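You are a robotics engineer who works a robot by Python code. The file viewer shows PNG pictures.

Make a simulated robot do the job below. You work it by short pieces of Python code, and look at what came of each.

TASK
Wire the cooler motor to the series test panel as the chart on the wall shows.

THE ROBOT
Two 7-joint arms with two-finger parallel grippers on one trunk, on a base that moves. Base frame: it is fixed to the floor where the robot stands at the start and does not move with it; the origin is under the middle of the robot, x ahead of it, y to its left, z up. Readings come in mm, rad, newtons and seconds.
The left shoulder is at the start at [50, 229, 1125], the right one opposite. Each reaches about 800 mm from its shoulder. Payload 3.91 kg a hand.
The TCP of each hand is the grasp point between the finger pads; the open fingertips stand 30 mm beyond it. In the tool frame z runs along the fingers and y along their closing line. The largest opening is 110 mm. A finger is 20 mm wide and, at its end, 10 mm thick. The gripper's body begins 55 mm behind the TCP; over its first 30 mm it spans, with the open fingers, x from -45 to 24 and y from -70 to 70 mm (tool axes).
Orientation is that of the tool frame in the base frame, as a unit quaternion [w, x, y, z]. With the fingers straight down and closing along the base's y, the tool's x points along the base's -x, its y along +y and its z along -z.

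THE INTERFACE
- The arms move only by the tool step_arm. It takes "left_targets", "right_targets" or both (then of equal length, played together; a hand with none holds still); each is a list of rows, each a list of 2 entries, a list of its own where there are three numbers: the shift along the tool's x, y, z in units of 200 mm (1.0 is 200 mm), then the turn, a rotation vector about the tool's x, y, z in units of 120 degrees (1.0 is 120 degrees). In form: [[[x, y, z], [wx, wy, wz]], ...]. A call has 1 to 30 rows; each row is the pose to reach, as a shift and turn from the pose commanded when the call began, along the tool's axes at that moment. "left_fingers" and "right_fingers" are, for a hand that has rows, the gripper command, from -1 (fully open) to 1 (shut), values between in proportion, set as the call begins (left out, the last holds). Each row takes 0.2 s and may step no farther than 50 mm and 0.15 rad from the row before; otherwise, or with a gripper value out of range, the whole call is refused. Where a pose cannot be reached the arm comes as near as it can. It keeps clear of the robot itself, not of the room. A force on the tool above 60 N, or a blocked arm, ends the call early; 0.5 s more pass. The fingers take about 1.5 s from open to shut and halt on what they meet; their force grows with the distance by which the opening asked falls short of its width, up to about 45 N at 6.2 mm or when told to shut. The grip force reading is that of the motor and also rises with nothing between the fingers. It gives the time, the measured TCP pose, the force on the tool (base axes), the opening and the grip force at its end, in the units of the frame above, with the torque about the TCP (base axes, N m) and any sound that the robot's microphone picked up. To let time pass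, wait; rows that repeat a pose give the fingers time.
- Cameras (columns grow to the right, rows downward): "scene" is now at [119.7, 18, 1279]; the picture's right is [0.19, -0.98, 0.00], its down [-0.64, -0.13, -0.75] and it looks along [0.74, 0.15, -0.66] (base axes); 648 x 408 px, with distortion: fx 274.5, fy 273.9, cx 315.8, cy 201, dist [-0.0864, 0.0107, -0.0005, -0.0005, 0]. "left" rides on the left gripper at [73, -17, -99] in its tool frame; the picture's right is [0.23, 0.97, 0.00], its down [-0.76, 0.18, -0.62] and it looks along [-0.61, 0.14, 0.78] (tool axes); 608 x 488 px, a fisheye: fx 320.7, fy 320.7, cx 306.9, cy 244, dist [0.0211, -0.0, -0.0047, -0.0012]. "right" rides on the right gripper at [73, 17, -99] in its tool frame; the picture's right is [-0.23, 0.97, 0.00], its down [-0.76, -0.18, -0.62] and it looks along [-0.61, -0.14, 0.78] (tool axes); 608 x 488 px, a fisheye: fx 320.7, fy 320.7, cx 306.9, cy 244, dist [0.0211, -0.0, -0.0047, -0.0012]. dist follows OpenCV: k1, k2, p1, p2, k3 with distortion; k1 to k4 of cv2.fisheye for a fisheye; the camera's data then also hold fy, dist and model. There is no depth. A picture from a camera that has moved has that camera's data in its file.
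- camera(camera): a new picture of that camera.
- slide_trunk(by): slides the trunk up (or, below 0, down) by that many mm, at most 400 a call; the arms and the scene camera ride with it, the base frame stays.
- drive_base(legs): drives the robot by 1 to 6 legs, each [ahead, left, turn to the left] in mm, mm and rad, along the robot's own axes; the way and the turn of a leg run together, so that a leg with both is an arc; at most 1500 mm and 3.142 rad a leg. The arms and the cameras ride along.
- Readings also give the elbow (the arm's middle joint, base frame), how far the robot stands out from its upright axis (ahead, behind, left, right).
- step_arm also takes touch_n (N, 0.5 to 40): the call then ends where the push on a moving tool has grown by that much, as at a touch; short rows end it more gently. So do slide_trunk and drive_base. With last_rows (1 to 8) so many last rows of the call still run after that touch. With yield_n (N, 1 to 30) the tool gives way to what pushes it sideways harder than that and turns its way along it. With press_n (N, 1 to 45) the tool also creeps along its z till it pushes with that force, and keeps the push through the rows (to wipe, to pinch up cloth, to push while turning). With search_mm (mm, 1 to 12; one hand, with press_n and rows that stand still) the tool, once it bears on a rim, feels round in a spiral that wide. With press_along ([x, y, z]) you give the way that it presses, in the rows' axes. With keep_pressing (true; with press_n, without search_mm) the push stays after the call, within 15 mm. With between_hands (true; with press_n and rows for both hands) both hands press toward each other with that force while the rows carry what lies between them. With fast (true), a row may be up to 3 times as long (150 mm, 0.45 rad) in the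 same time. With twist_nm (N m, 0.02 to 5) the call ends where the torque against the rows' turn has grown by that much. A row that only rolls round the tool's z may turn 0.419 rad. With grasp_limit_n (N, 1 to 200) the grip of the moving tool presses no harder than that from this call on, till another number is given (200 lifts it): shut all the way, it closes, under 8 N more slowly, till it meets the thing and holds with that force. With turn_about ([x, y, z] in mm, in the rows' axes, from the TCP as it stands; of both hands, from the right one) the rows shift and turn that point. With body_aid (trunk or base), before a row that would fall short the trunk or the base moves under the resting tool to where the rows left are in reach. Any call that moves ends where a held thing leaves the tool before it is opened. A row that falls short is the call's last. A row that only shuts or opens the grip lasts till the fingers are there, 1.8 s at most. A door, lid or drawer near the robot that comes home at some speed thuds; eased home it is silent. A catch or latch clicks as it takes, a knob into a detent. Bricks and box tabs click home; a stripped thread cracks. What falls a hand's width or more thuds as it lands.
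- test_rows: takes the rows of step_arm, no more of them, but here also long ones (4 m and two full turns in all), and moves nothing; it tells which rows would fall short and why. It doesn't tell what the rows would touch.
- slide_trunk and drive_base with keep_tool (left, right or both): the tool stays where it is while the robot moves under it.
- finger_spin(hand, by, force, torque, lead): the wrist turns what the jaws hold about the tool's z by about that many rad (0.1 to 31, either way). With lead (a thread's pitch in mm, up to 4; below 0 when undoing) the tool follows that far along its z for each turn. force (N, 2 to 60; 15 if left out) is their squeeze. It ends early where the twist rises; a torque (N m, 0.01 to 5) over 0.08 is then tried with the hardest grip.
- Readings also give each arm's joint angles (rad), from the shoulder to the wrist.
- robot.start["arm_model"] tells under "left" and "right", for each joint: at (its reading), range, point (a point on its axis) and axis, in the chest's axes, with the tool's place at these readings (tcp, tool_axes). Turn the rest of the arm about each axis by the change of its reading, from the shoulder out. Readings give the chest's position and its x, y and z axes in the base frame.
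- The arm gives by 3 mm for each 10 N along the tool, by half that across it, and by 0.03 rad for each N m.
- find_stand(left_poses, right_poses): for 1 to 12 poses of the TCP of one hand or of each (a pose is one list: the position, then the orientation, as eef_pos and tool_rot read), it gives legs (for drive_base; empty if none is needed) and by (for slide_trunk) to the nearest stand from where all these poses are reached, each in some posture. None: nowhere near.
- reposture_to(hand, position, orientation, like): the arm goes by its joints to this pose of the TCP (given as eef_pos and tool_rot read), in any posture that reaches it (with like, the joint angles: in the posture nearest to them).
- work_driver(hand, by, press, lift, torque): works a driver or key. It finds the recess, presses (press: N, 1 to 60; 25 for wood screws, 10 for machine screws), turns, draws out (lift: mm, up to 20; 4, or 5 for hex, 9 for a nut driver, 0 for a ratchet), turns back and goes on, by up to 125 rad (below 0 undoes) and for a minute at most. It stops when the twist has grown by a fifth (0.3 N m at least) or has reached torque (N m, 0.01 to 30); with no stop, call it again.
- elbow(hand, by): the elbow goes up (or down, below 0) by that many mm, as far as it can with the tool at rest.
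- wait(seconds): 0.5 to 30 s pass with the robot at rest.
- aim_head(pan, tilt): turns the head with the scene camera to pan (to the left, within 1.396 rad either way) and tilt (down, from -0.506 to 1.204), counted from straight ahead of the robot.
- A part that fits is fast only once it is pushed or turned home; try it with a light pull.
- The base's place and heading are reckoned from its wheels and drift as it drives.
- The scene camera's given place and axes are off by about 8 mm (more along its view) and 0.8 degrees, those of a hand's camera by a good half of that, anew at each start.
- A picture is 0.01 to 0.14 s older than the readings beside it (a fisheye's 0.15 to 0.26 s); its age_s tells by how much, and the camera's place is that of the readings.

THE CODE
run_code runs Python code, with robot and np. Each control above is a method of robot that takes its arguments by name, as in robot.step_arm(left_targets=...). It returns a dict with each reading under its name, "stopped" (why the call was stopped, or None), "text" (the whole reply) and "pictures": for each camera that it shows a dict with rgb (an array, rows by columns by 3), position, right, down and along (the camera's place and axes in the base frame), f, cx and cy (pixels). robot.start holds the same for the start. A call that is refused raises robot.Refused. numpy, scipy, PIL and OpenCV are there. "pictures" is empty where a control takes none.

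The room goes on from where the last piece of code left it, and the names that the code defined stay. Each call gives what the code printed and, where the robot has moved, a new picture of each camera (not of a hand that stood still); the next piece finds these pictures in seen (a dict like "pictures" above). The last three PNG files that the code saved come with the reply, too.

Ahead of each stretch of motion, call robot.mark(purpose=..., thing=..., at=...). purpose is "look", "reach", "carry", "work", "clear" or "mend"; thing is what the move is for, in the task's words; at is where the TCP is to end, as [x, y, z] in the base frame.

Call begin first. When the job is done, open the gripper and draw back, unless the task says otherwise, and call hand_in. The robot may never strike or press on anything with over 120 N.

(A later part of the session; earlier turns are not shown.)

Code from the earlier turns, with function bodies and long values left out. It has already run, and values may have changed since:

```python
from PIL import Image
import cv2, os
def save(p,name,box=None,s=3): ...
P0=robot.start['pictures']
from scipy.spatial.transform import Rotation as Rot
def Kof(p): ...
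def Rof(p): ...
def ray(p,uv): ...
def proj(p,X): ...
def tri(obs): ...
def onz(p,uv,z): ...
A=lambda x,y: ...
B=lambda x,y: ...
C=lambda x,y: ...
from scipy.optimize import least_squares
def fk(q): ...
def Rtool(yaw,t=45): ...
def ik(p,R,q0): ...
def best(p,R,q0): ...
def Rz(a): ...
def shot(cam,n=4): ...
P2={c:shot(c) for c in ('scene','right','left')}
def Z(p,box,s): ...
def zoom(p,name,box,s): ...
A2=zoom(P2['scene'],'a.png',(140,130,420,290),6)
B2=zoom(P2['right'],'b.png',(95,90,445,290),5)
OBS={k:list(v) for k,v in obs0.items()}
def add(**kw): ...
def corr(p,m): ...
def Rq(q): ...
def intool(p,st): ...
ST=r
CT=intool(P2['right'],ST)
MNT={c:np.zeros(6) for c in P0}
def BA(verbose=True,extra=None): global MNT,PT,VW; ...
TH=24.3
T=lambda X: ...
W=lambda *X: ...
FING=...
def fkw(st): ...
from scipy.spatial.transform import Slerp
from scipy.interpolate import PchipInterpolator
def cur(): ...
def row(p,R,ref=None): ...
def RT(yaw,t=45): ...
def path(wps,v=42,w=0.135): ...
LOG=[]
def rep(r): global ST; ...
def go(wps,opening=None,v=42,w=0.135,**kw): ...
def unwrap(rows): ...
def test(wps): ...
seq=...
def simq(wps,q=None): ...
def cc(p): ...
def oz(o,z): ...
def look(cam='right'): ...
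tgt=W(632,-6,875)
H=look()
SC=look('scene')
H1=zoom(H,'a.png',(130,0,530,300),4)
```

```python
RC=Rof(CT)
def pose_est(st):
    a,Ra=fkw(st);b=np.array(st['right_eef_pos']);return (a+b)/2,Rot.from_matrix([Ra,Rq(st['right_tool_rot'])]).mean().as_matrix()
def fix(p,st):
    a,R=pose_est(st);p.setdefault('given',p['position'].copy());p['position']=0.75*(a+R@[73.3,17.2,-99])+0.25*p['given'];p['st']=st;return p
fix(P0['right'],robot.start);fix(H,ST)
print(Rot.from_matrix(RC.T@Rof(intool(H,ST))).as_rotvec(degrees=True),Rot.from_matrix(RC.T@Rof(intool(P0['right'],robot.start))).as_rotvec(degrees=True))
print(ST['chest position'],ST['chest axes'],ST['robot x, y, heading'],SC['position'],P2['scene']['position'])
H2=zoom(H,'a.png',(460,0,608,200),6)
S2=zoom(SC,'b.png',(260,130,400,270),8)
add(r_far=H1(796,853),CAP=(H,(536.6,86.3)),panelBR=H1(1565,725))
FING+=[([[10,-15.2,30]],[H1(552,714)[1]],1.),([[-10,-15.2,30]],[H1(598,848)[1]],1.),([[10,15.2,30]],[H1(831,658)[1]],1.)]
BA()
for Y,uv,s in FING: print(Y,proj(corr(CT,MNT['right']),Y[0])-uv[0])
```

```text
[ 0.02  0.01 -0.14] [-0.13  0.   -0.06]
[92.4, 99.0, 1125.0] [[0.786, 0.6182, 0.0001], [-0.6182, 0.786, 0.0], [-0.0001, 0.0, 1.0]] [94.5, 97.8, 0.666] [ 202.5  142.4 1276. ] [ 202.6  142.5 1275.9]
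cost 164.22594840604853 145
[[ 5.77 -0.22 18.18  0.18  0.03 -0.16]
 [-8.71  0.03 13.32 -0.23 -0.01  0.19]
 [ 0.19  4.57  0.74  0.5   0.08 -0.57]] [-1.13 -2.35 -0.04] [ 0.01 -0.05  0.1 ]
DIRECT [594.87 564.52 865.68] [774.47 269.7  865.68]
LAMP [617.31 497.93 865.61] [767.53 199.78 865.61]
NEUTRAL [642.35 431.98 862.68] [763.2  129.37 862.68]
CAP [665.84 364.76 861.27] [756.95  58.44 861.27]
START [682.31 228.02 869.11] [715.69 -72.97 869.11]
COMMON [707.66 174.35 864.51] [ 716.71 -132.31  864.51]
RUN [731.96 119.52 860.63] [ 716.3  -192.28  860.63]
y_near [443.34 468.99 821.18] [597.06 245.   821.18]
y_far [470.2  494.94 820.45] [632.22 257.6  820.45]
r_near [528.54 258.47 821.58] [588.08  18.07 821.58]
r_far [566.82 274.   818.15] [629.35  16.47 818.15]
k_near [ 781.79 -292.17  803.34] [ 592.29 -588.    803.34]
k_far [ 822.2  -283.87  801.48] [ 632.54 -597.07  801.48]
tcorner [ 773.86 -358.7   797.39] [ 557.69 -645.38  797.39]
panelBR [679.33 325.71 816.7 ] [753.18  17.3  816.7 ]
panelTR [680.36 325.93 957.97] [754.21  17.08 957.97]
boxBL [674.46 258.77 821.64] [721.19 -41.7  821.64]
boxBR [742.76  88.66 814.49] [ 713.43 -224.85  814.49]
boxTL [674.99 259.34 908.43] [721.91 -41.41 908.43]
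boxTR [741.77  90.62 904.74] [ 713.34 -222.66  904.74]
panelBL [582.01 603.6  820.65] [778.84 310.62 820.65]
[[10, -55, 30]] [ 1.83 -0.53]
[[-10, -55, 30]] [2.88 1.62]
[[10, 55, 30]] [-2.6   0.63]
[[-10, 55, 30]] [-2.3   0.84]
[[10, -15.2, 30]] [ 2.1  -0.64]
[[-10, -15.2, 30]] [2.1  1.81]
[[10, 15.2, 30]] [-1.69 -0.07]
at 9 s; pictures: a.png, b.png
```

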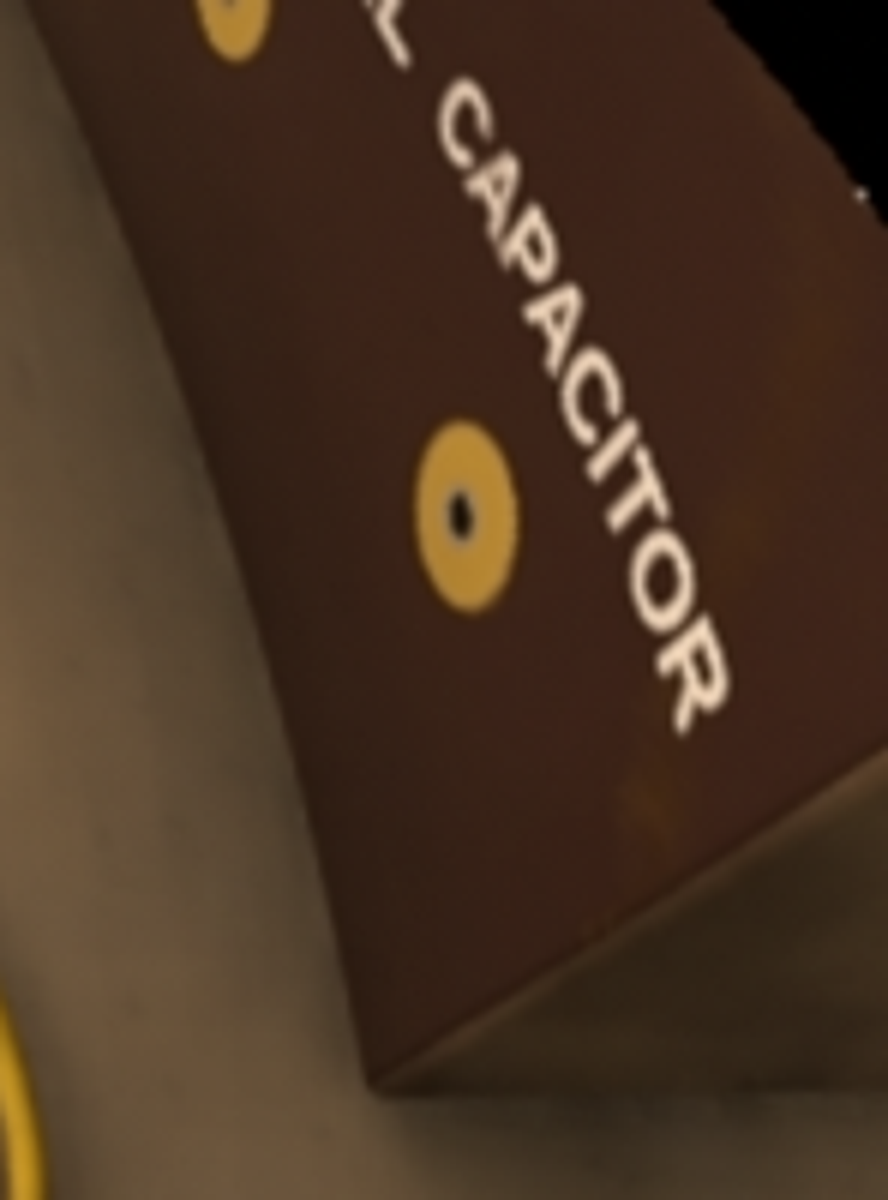

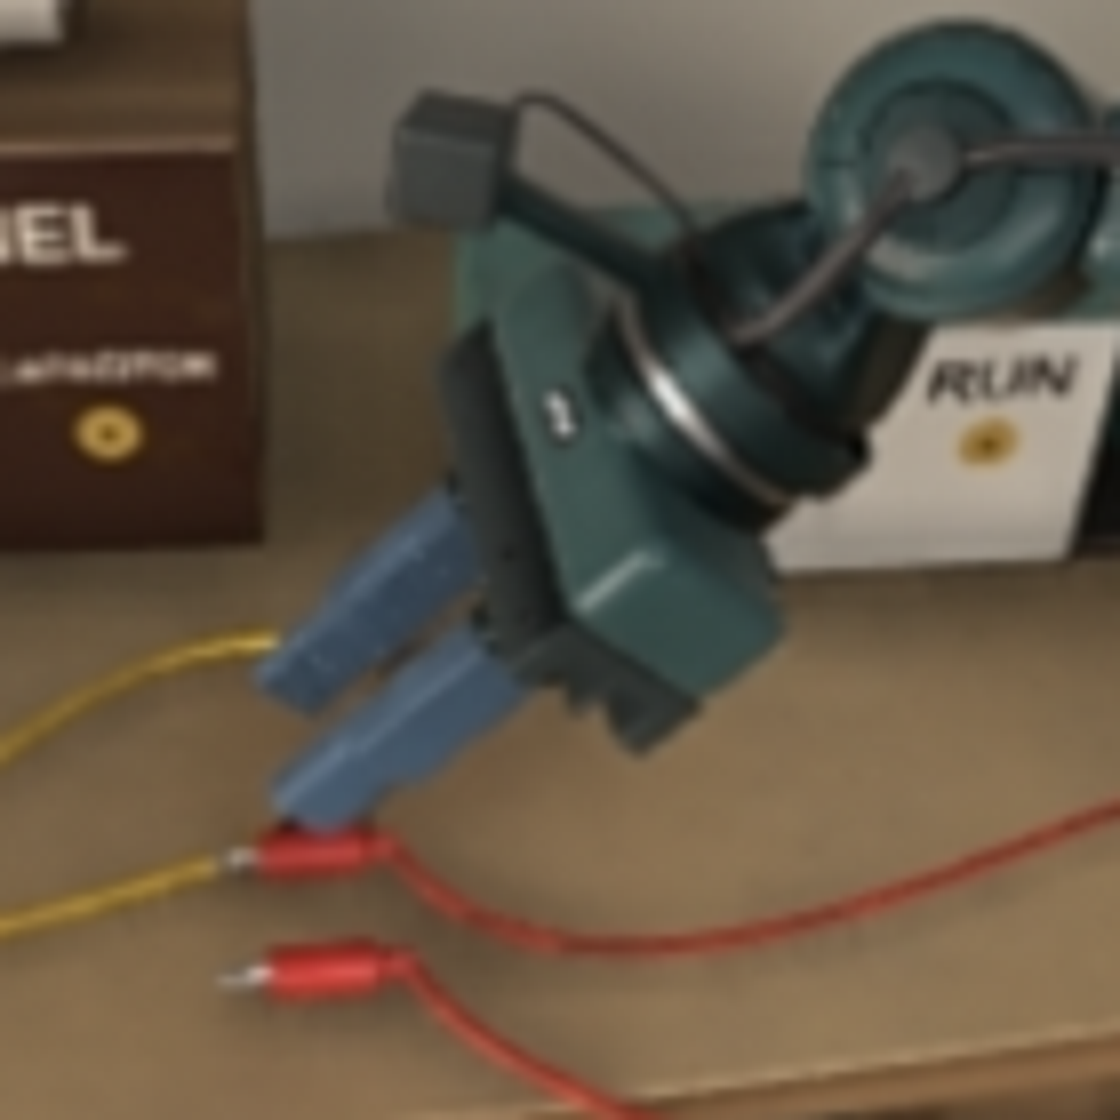

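```python
FING=[([[Y[0][0],Y[0][1]+0.9*np.sign(Y[0][1]),30]],uv,s) for Y,uv,s in FING]
OBS['CAP'][-1]=H2(463,516);OBS['panelBR'][-1]=H2(370,1090);add(NEUTRAL=H2(228,-12))
SF=[(SC,ST,[10,16.1,30],S2(256,686)[1]),(SC,ST,[-10,16.1,30],S2(312,718)[1]),(SC,ST,[10,-16.1,30],S2(272,788)[1])]
def BA(verbose=True,svp=1.0,svr=.002):
    global MNT,PT,VW
    names=[k for k in OBS if len(OBS[k])>1];views={}
    for k in names:
        for p,uv in OBS[k]: views.setdefault(id(p),(p,[],[]));views[id(p)][1].append(names.index(k));views[id(p)][2].append(uv)
    V=list(views.values());cams=['scene','left','right'];nv=24+6*len(V)
    X0=np.array([PT[k] if k in PT else tri(OBS[k])[0] for k in names])
    sm=np.array([[5,5,10,.009,.009,.009],[3,3,5,.005,.005,.005],[3,3,5,.005,.005,.005]]);so=np.array([4,4,1,.002,.002,.01]);sv=np.array([svp]*3+[svr]*3)
    def unpack(x): return x[:18].reshape(3,6)*sm,x[18:24]*so,x[24:nv].reshape(-1,6)*sv,x[nv:].reshape(-1,3)+X0
    SFw=[(p,pose_est(st)[0]+pose_est(st)[1]@Y,uv) for p,st,Y,uv in SF]
    def f(x):
        m,o,v,X=unpack(x);res=[x[:nv]]
        for i,(p,ix,uv) in enumerate(V):
            q=corr(p,m[cams.index(p['cam'])]+v[i]);Y=X[ix]
            if p.get('old'): Y=Rot.from_rotvec(o[3:]).apply(Y)+o[:3]
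            res.append(((proj(q,Y)-np.array(uv))/0.4).ravel())
        q=corr(CT,m[2])
        for Y,uv,s in FING: res.append((proj(q,np.array(Y,float)).mean(0)-np.mean(uv,axis=0))/s)
        for p,Y,uv in SFw: res.append((proj(corr(p,m[0]),Y)-uv)/1.5)
        D=dict(zip(names,X))
        for g in ([D[k][2]-6.8 for k in ('y_near','y_far','r_near','r_far','k_near','k_far')]+[D[k][2] for k in ('panelBR','panelBL','tcorner')],[D[k][2] for k in ('DIRECT','LAMP','NEUTRAL','CAP')],[D[k][2] for k in ('START','COMMON','RUN')]):
            res.append((np.array(g)-np.mean(g))/(0.7 if len(g)>4 else .2))
        return np.concatenate(res)
    s=least_squares(f,np.zeros(nv+3*len(names)),method='lm')
    m,o,v,X=unpack(s.x);MNT=dict(zip(cams,m));PT=dict(zip(names,X));VW={id(V[i][0]):v[i] for i in range(len(V))}
    if verbose:
        print('chi2',2*s.cost,len(s.fun)-len(s.x));print(np.c_[m[:,:3],np.degrees(m[:,3:])],o[:3],np.degrees(o[3:]))
        for i in range(len(V)): print(V[i][0]['cam'],V[i][0].get('old'),v[i,:3],np.degrees(v[i,3:]))
        for k in names: print(k,T(PT[k]))
BA()
for Y,uv,s in FING: print(Y,proj(corr(CT,MNT['right']),Y[0])-uv[0])
for p,st,Y,uv in SF: print(proj(cc(p),pose_est(st)[0]+pose_est(st)[1]@Y)-uv)
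```

```text
chi2 97.08434199594872 169
[[ 8.5  -2.15 14.01 -0.07  0.09 -0.39]
 [-0.91  1.63 11.52 -0.18  0.13  0.  ]
 [ 0.78  3.67  1.02  0.08 -0.12 -0.51]] [-0.09  3.39 -0.1 ] [-0.07 -0.06  0.22]
scene True [-0.27  0.1  -0.09] [-0.02 -0.07 -0.04]
left True [ 0.07  0.14 -0.1 ] [-0.02 -0.05  0.02]
scene None [ 0.21 -0.02  0.18] [-0.    0.03  0.03]
right None [ 0.8   0.18 -0.26] [-0.04 -0.02 -0.01]
left None [-0.17  0.04  0.56] [-0.01  0.07 -0.02]
right True [-0.48  0.19  0.21] [ 0.06 -0.02  0.  ]
right None [-0.36  0.45 -0.09] [-0.01 -0.   -0.  ]
DIRECT [792.73 275.79 848.81]
LAMP [785.64 202.88 848.81]
NEUTRAL [778.23 128.94 848.8 ]
CAP [771.34  56.21 848.84]
START [736.51 -84.21 848.78]
COMMON [ 732.11 -143.97  848.75]
RUN [ 728.05 -203.98  848.71]
y_near [606.05 248.75 805.74]
y_far [641.85 261.65 805.56]
r_near [596.79  13.58 805.98]
r_far [637.14  11.78 805.44]
k_near [ 586.66 -597.12  805.83]
k_far [ 625.47 -604.53  805.78]
tcorner [ 552.46 -655.31  799.08]
panelBR [769.33  12.75 799.48]
panelTR [769.61  12.76 947.07]
boxBL [737.93 -49.82 802.61]
boxBR [ 726.26 -238.49  799.68]
boxTL [741.03 -50.13 892.04]
boxTR [ 727.2  -237.16  892.25]
panelBL [799.43 319.05 799.31]
[[10, np.float64(-55.9), 30]] [-0.12 -0.48]
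[[-10, np.float64(-55.9), 30]] [1.19 1.46]
[[10, np.float64(55.9), 30]] [-0.53 -0.48]
[[-10, np.float64(55.9), 30]] [-0.3 -0.2]
[[10, np.float64(-16.099999999999998), 30]] [-0.19 -0.73]
[[-10, np.float64(-16.099999999999998), 30]] [0.12 1.6 ]
[[10, np.float64(16.099999999999998), 30]] [ 0.07 -1.1 ]
[0.77 0.16]
[0.88 0.09]
[ 0.2  -0.97]
at 9 s; pictures: none, as the robot has not moved
```

```python
def top(p,name,ur,vr,z=806,s=10,grid=10):
    q=cc(p);uu,vv=np.meshgrid(np.arange(ur[1],ur[0],-1/s),np.arange(vr[1],vr[0],-1/s),indexing='ij')
    X=np.c_[uu.ravel(),vv.ravel(),np.full(uu.size,z)]@Rz(TH).T
    m=proj(q,X).astype(np.float32).reshape(*uu.shape,2)
    im=cv2.remap(p['rgb'],m[...,0],m[...,1],cv2.INTER_CUBIC);ov=im.copy()
    for u in range(int(np.ceil(ur[0]/grid))*grid,int(ur[1]),grid):
        y=int(round((ur[1]-u)*s));cv2.line(ov,(0,y),(im.shape[1],y),(255,255,255),1);cv2.putText(im,str(u),(2,y-2),0,.5,(0,255,255),1);cv2.putText(ov,str(u),(2,y-2),0,.5,(0,255,255),1)
    for v in range(int(np.ceil(vr[0]/grid))*grid,int(vr[1]),grid):
        x=int(round((vr[1]-v)*s));cv2.line(ov,(x,0),(x,im.shape[0]),(255,255,255),1);cv2.putText(im,str(v),(x+2,14),0,.5,(0,255,255),1);cv2.putText(ov,str(v),(x+2,14),0,.5,(0,255,255),1)
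    Image.fromarray(cv2.addWeighted(im,.75,ov,.25,0)).save(name)
top(H,'a.png',(600,700),(-30,60));top(P2['right'],'b.png',(580,700),(-30,60),z=803,s=8)
for n,o in dict(tip=H1(769,680),fl=H1(741,769),fr=H1(829,764),rl=H1(763,950),rr=H1(850,940),end=H1(815,1018)).items(): print(n,oz(o,806))
```

```text
tip [638.28  39.92 806.  ]
fl [631.64  26.61 806.  ]
fr [645.01  24.78 806.  ]
rl [630.39  -1.52 806.  ]
rr [643.44  -2.33 806.  ]
end [636.38 -12.87 806.  ]
at 9 s; pictures: a.png, b.png
```

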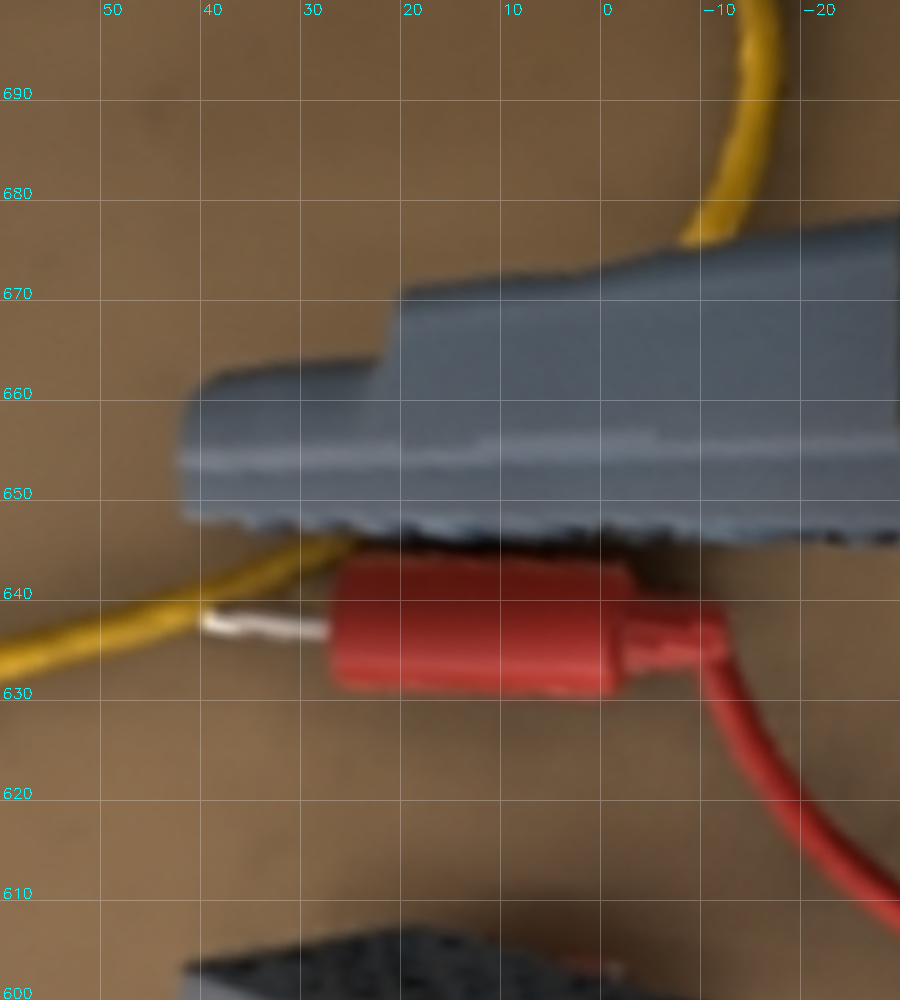

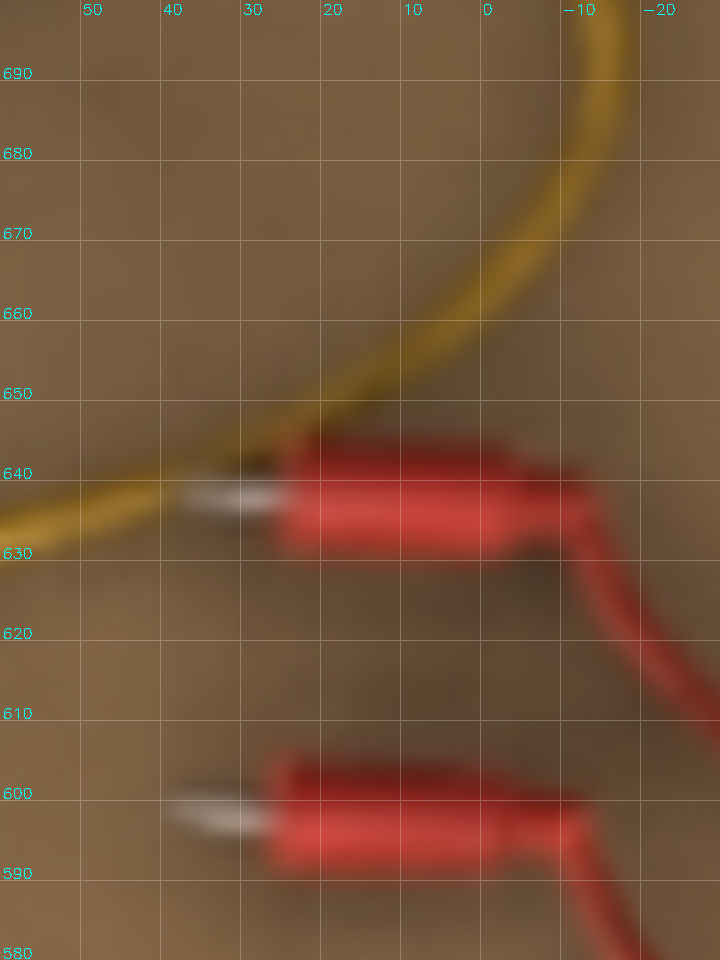

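```python
tgt=W(636.0,-7.5,828.0)
robot.mark(purpose='reach',thing='plug of the red lead',at=tgt.tolist())
go([(W(636,-7.5,850),RT(87.7)),(tgt,RT(87.7))],opening=21,v=8,touch_n=4)
Hb=look();top(Hb,'a.png',(600,680),(-30,60))
Hb1=zoom(Hb,'b.png',(240,100,400,280),6)
```

```text
t 11.4 stop: stopped in row 7 (right hand): the force on the tool changed by as much as was asked; the commanded pose now lies on the row's line, as far along as the tool got | uvz [635.59  -6.86 831.9 ] yaw 87.91 pitch 0.28 roll -0.10 F [-1.23  0.67  1.5 ] open 21.1 0.1 q [1.215, 1.023, -1.613, 1.702, -1.136, 0.667, -0.981]
    right joints allow a turn about the tool's z of: [4.712, -2.094]
    stopped in row 7 (right hand): the force on the tool changed by as much as was asked; the commanded pose now lies on the row's line, as far along as the tool got
cam in tool [ 74.65  16.28 -98.61] fk-reading [-1.15  0.16 -0.82]
at 11 s; pictures: scene, right, a.png, b.png
```

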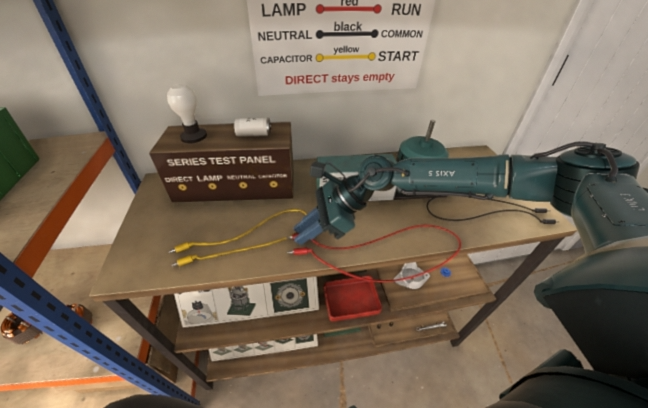

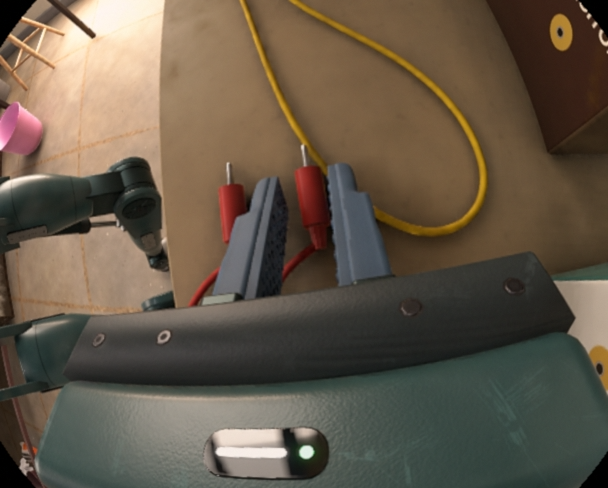

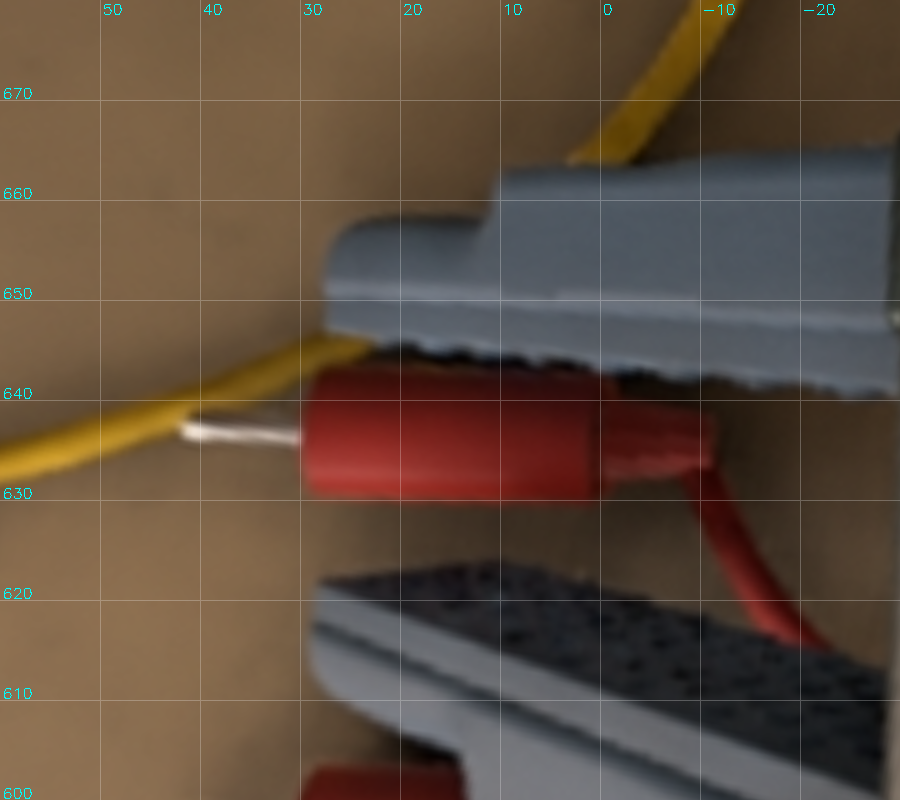

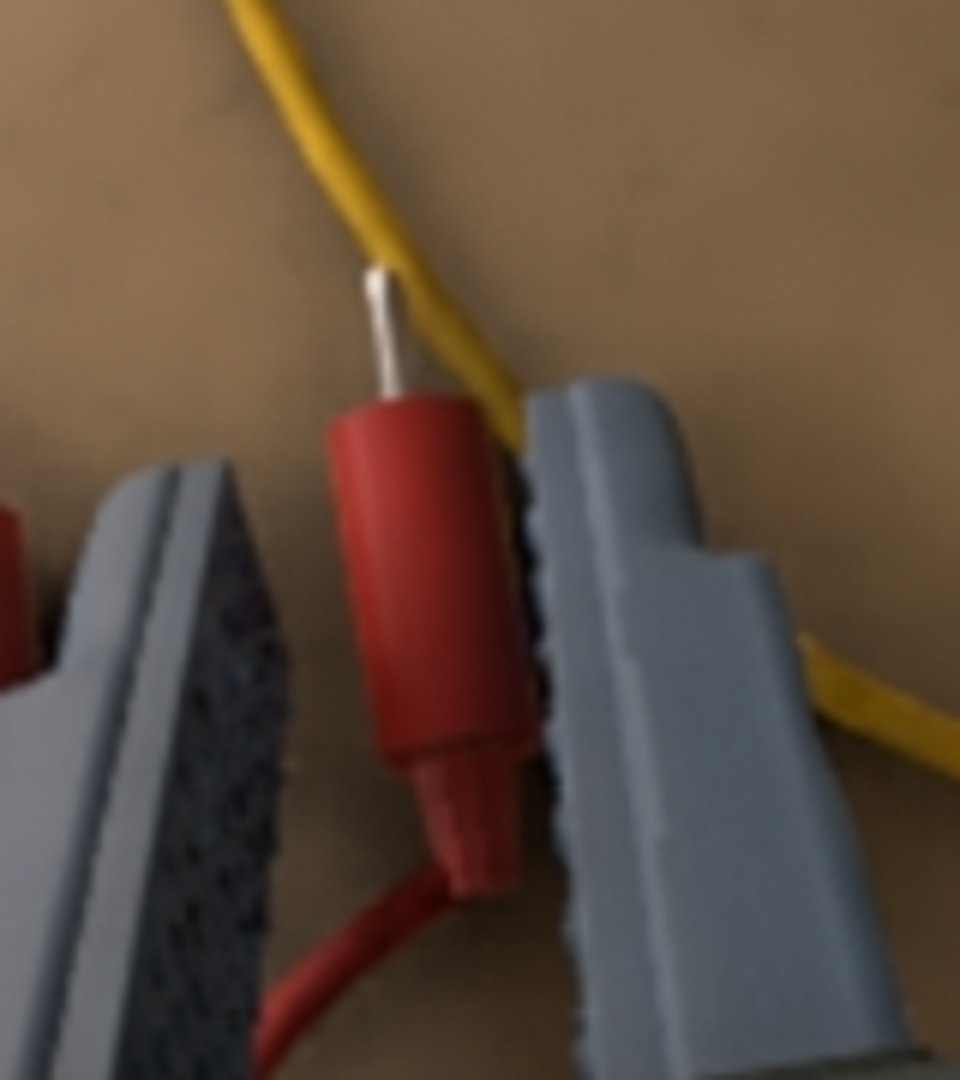

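```python
fix(Hb,ST)
def look(cam='right'):
    p=shot(cam);p['cam']=cam;p['st']=ST
    if cam=='right': fix(p,ST)
    return p
def hole(p,uv,r=5):
    g=p['rgb'].astype(float).sum(2);x,y=uv
    for it in range(3):
        xi,yi=int(round(x)),int(round(y));yy,xx=np.mgrid[yi-r:yi+r+1,xi-r:xi+r+1];a=g[yy,xx];w=np.clip(np.median(a)*0.5+a.min()*0.5-a,0,None)*(np.hypot(xx-x,yy-y)<=r)
        x,y=(w*xx).sum()/w.sum(),(w*yy).sum()/w.sum()
    return p,(x,y)
print(hole(Hb,(560,33))[1],hole(Hb,(599,369),6)[1])
add(CAP=hole(Hb,(560,33)),START=hole(Hb,(599,369),6),r_far=Hb1(433,588),r_far_tip=[Hb1(376,264),H1(769,680)],r_far_end=[Hb1(486,892),H1(815,1018)],panelBR=(Hb,(548,153)))
BA()
print(ST['right_torque'],ST['right_force'])
```

```text
(np.float64(559.5633027522936), np.float64(31.892743953294413)) (np.float64(599.0538392050587), np.float64(368.34218608852757))
chi2 103.6423477206418 179
[[ 8.47 -2.27 14.25 -0.07  0.1  -0.39]
 [-1.26  1.67 11.64 -0.18  0.11  0.  ]
 [ 0.82  3.71  1.05  0.1  -0.13 -0.52]] [-0.36  2.99 -0.16] [-0.07 -0.06  0.22]
scene True [-0.22  0.1  -0.06] [-0.02 -0.07 -0.04]
left True [ 0.08  0.13 -0.13] [-0.02 -0.05  0.03]
scene None [ 0.17 -0.09  0.16] [0.   0.02 0.02]
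right None [ 0.8   0.25 -0.29] [-0.04 -0.02 -0.01]
left None [-0.22  0.06  0.59] [-0.01  0.06 -0.03]
right True [-0.42  0.22  0.16] [ 0.06 -0.01  0.  ]
right None [-0.54  0.09 -0.21] [ 0.01  0.01 -0.01]
right None [0.08 0.43 0.29] [-0.01 -0.02  0.  ]
DIRECT [792.   275.34 849.79]
LAMP [784.92 202.57 849.8 ]
NEUTRAL [777.56 128.71 849.77]
CAP [770.6   56.29 849.85]
START [736.05 -84.16 849.74]
COMMON [ 731.56 -143.56  849.72]
RUN [ 727.52 -203.47  849.68]
y_near [605.81 248.4  806.64]
y_far [641.56 261.27 806.45]
r_near [596.58  13.65 806.89]
r_far [636.96  11.91 806.28]
k_near [ 586.6  -596.03  806.72]
k_far [ 625.35 -603.43  806.67]
tcorner [ 552.48 -654.15  799.97]
panelBR [768.79  12.86 800.37]
panelTR [769.05  12.86 947.77]
boxBL [737.39 -49.62 803.64]
boxBR [ 725.75 -237.92  800.73]
boxTL [740.5  -49.92 892.87]
boxTR [ 726.73 -236.61  893.08]
panelBL [798.85 318.56 800.21]
r_far_tip [637.95  38.78 809.5 ]
r_far_end [636.04 -12.56 805.2 ]
[0.01, 0.0, 0.0] [-1.4, 0.1, 1.5]
at 11 s; pictures: none, as the robot has not moved
```

```python
def rel(ds,opening=None,**kw):
    # shifts (forward along the pin, left, up) for the 45 degree hand
    rows=[[[(f+u)/2**.5/200,-l/200,(f-u)/2**.5/200],[0,0,0]] for f,l,u in ds]
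    if opening is not None: kw['right_fingers']=1-2*opening/110
    r=robot.step_arm(right_targets=rows,**kw);rep(r);return r
print(RT(0)[:,1]@W(0,1,0))
rel([(0,0.5,-0.5),(0,0.5,-2.2)],opening=17,touch_n=5)
rel([(0,0,0)],opening=0)
Hc=look();Hc1=zoom(Hc,'b.png',(240,100,400,280),6)
```

```text
-1.0000000000000002
t 12.1 stop: None | uvz [635.91  -7.12 831.4 ] yaw 87.89 pitch 0.55 roll 0.03 F [-0.54  0.02  5.7 ] open 16.8 0.0 q [1.21, 1.023, -1.609, 1.7, -1.133, 0.661, -0.99]
    right joints allow a turn about the tool's z of: [4.712, -2.094]
t 12.7 stop: None | uvz [635.37  -5.89 830.1 ] yaw 87.73 pitch 0.64 roll 0.17 F [ 0.77 -1.45  5.6 ] open 11.0 44.5 q [1.208, 1.025, -1.607, 1.702, -1.133, 0.656, -0.988]
    right joints allow a turn about the tool's z of: [4.712, -2.094]
at 13 s; pictures: scene, right, b.png
```

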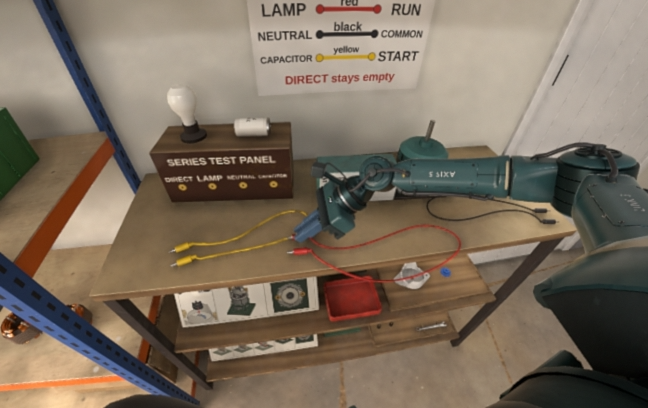

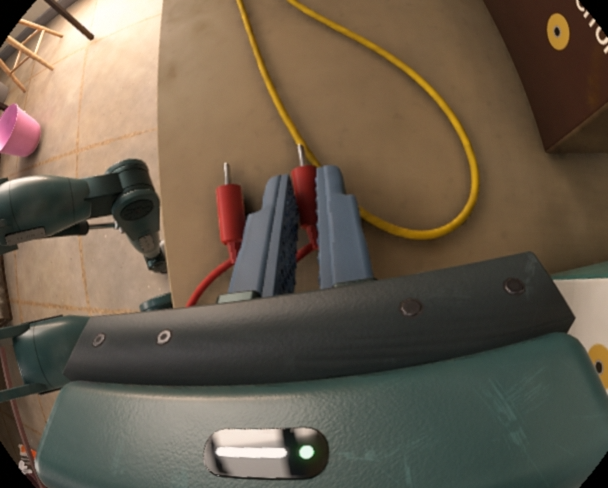

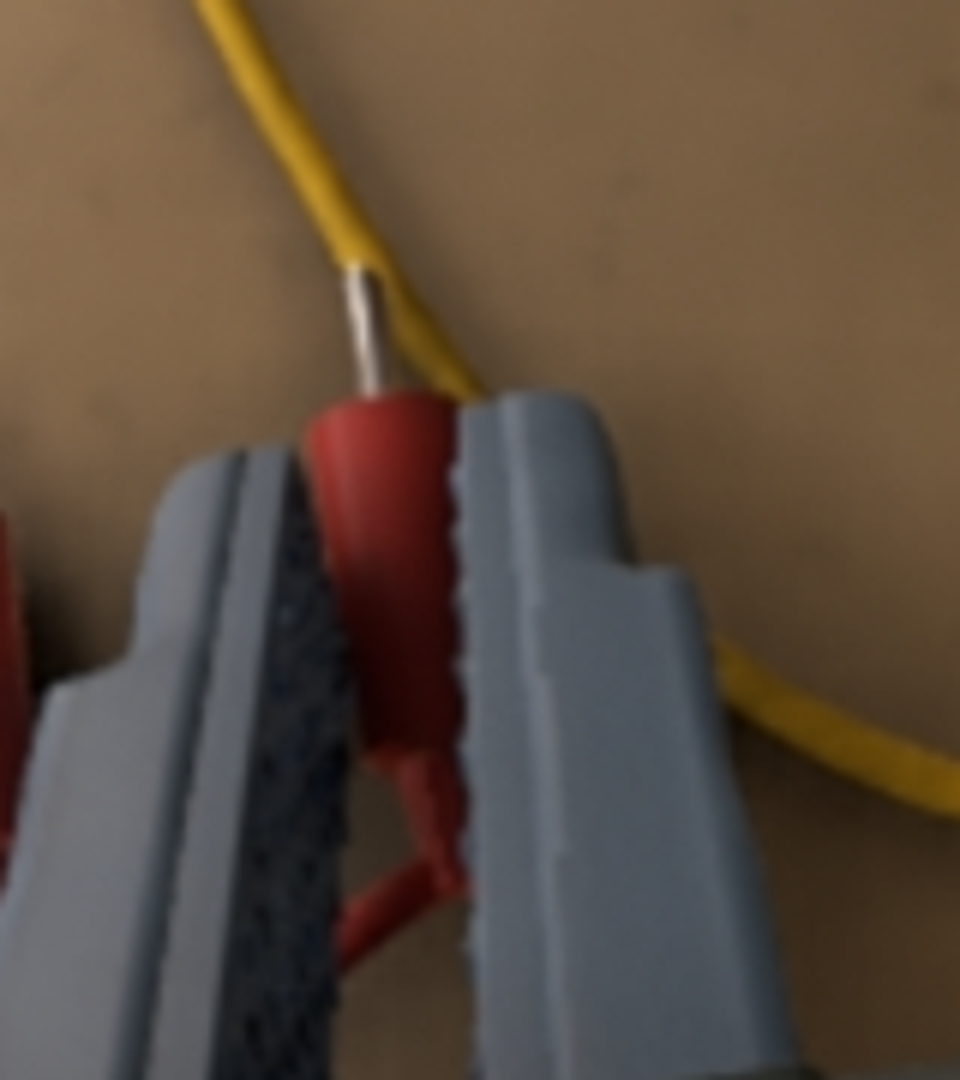

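```python
print(T(pose_est(ST)[0]))
GST=ST
tgt=W(650,40,890)
robot.mark(purpose='carry',thing='red plug to LAMP',at=tgt.tolist())
go([(W(636,-2,862),RT(86)),(tgt,RT(65))],v=30)
Hd=look();Hd1=zoom(Hd,'b.png',(240,100,400,280),6)
SC2=look('scene');S3=zoom(SC2,'a.png',(220,150,360,270),8)
```

```text
[635.53  -5.98 830.91]
t 14.3 stop: None | uvz [649.17  40.22 888.3 ] yaw 65.04 pitch -0.43 roll -0.10 F [-0.35 -0.28 -0.3 ] open 11.0 44.6 q [1.45, 0.96, -1.758, 1.908, -1.84, 0.555, 0.15]
    right joints allow a turn about the tool's z of: [2.967, -3.665]
at 14 s; pictures: scene, right, b.png, a.png
```

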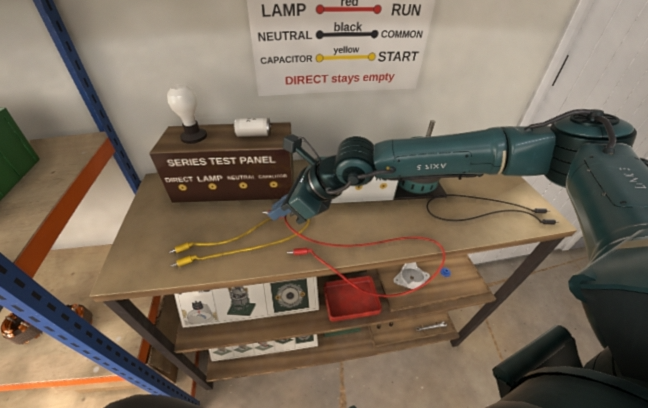

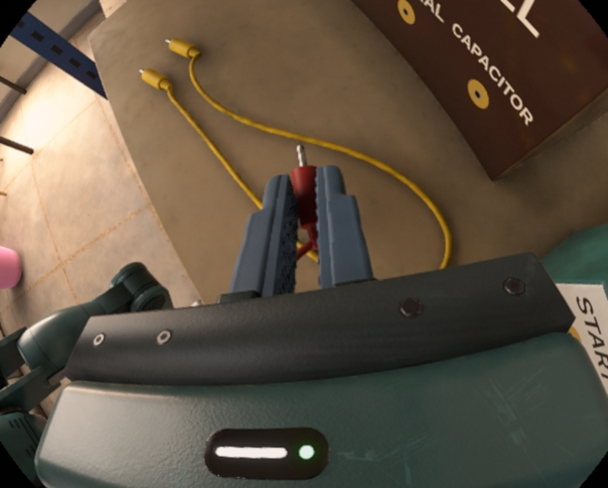

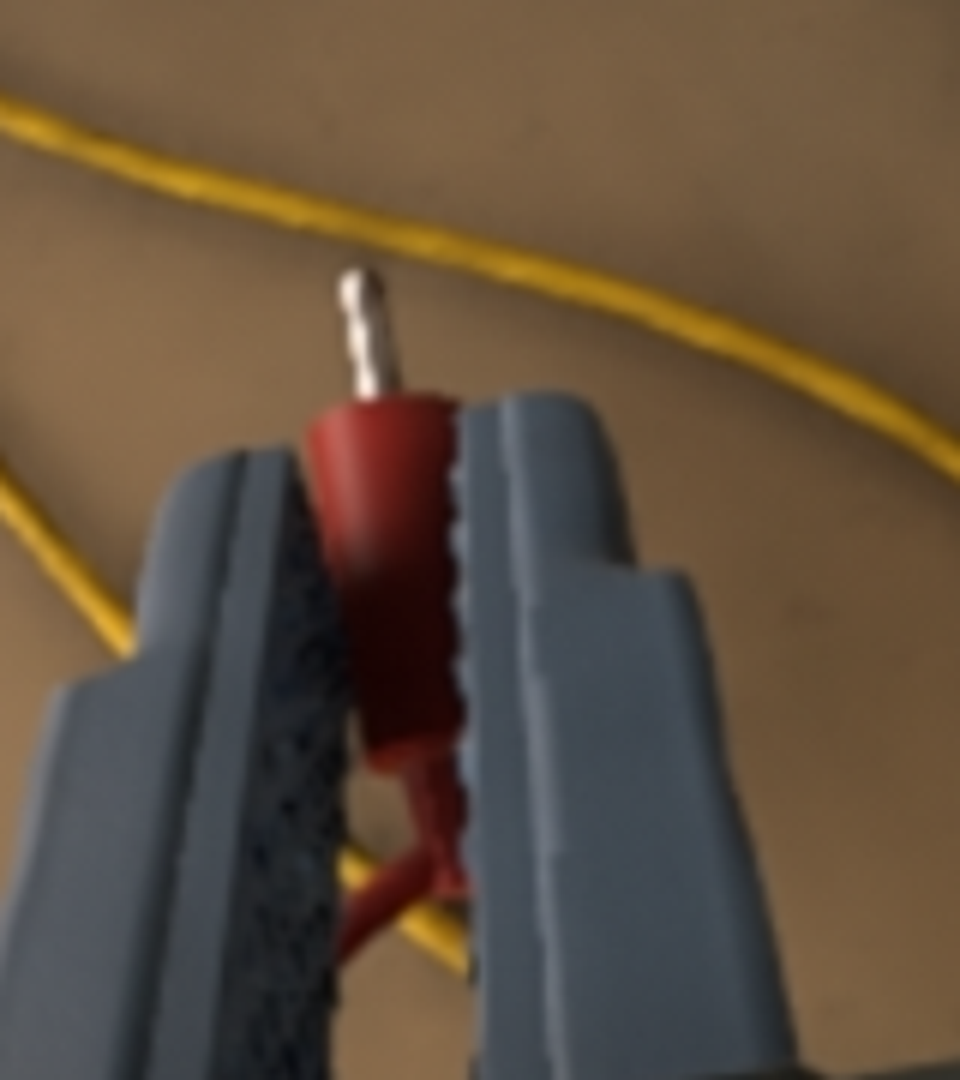

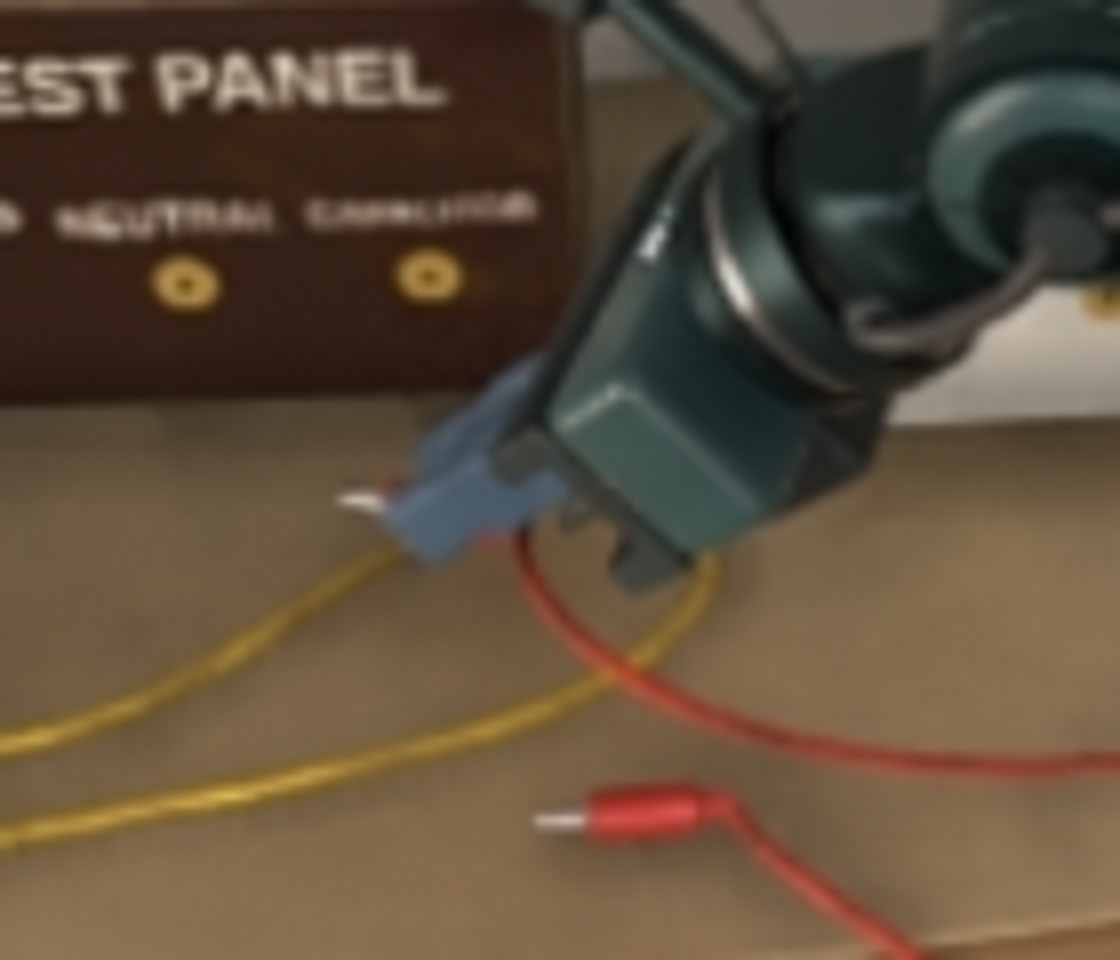

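```python
FLU=np.array([[1,0,1],[0,-2**.5,0],[1,0,-1]])/2**.5   # tool -> (forward, left, up)
def totool(X,st): a,R=pose_est(st);return FLU@R.T@(X-a)
def fromtool(Y,st): a,R=pose_est(st);return a+R@FLU.T@np.array(Y,float)
def tray(uv,up):
    o,d=ray(corr(CT,MNT['right']),uv);o=FLU@o;d=FLU@d;return o+d*(up-o[2])/d[2]
def addholes(p,ks,r=5):
    for k in ks:
        uv=proj(cc(p),PT[k]);h=hole(p,uv,r);print(k,uv,np.array(h[1]));add(**{k:h})
addholes(Hd,['CAP','NEUTRAL'],4);BA(False)
X,e=tri([(cc(Hd),Hd1(359,267)[1]),(cc(SC2),S3(338,497)[1])]);print(totool(X,ST),e,tray(Hd1(359,267)[1],-24),tray(Hd1(465,893)[1],-24))
tip=tray(Hd1(359,267)[1],-24)
def pre(k,yaw,tip,gap,pitch=0):
    R=RT(yaw,45+pitch);return PT[k]-RT(yaw)@FLU.T@[gap,0,0]-R@FLU.T@tip,R
a,R=pre('LAMP',-5.6,tip,10);print(T(a))
robot.mark(purpose='carry',thing='red plug to LAMP',at=a.tolist())
go([(W(700,175,885),RT(5)),(a,R)],v=35)
He=look();He1=zoom(He,'b.png',(230,60,390,260),6)
SC3=look('scene');S4=zoom(SC3,'a.png',(160,130,300,250),8)
```

```text
CAP [477.03  94.18] [477.02  94.06]
NEUTRAL [404.86  12.88] [405.08  11.35]
[ 47.89   0.24 -25.98] [0.53 0.53] [ 45.71   0.42 -24.  ] [ -6.38   0.05 -24.  ]
[729.33 207.52 874.2 ]
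t 16.6 stop: None | uvz [729.27 206.93 874.7 ] yaw -5.49 pitch -0.24 roll 0.28 F [-0.44  0.97  0.5 ] open 11.0 44.8 q [1.332, 0.009, -1.592, 1.119, -2.566, 1.41, 1.581]
    right joints allow a turn about the tool's z of: [1.571, -4.887]
at 18 s; pictures: scene, right, b.png, a.png
```

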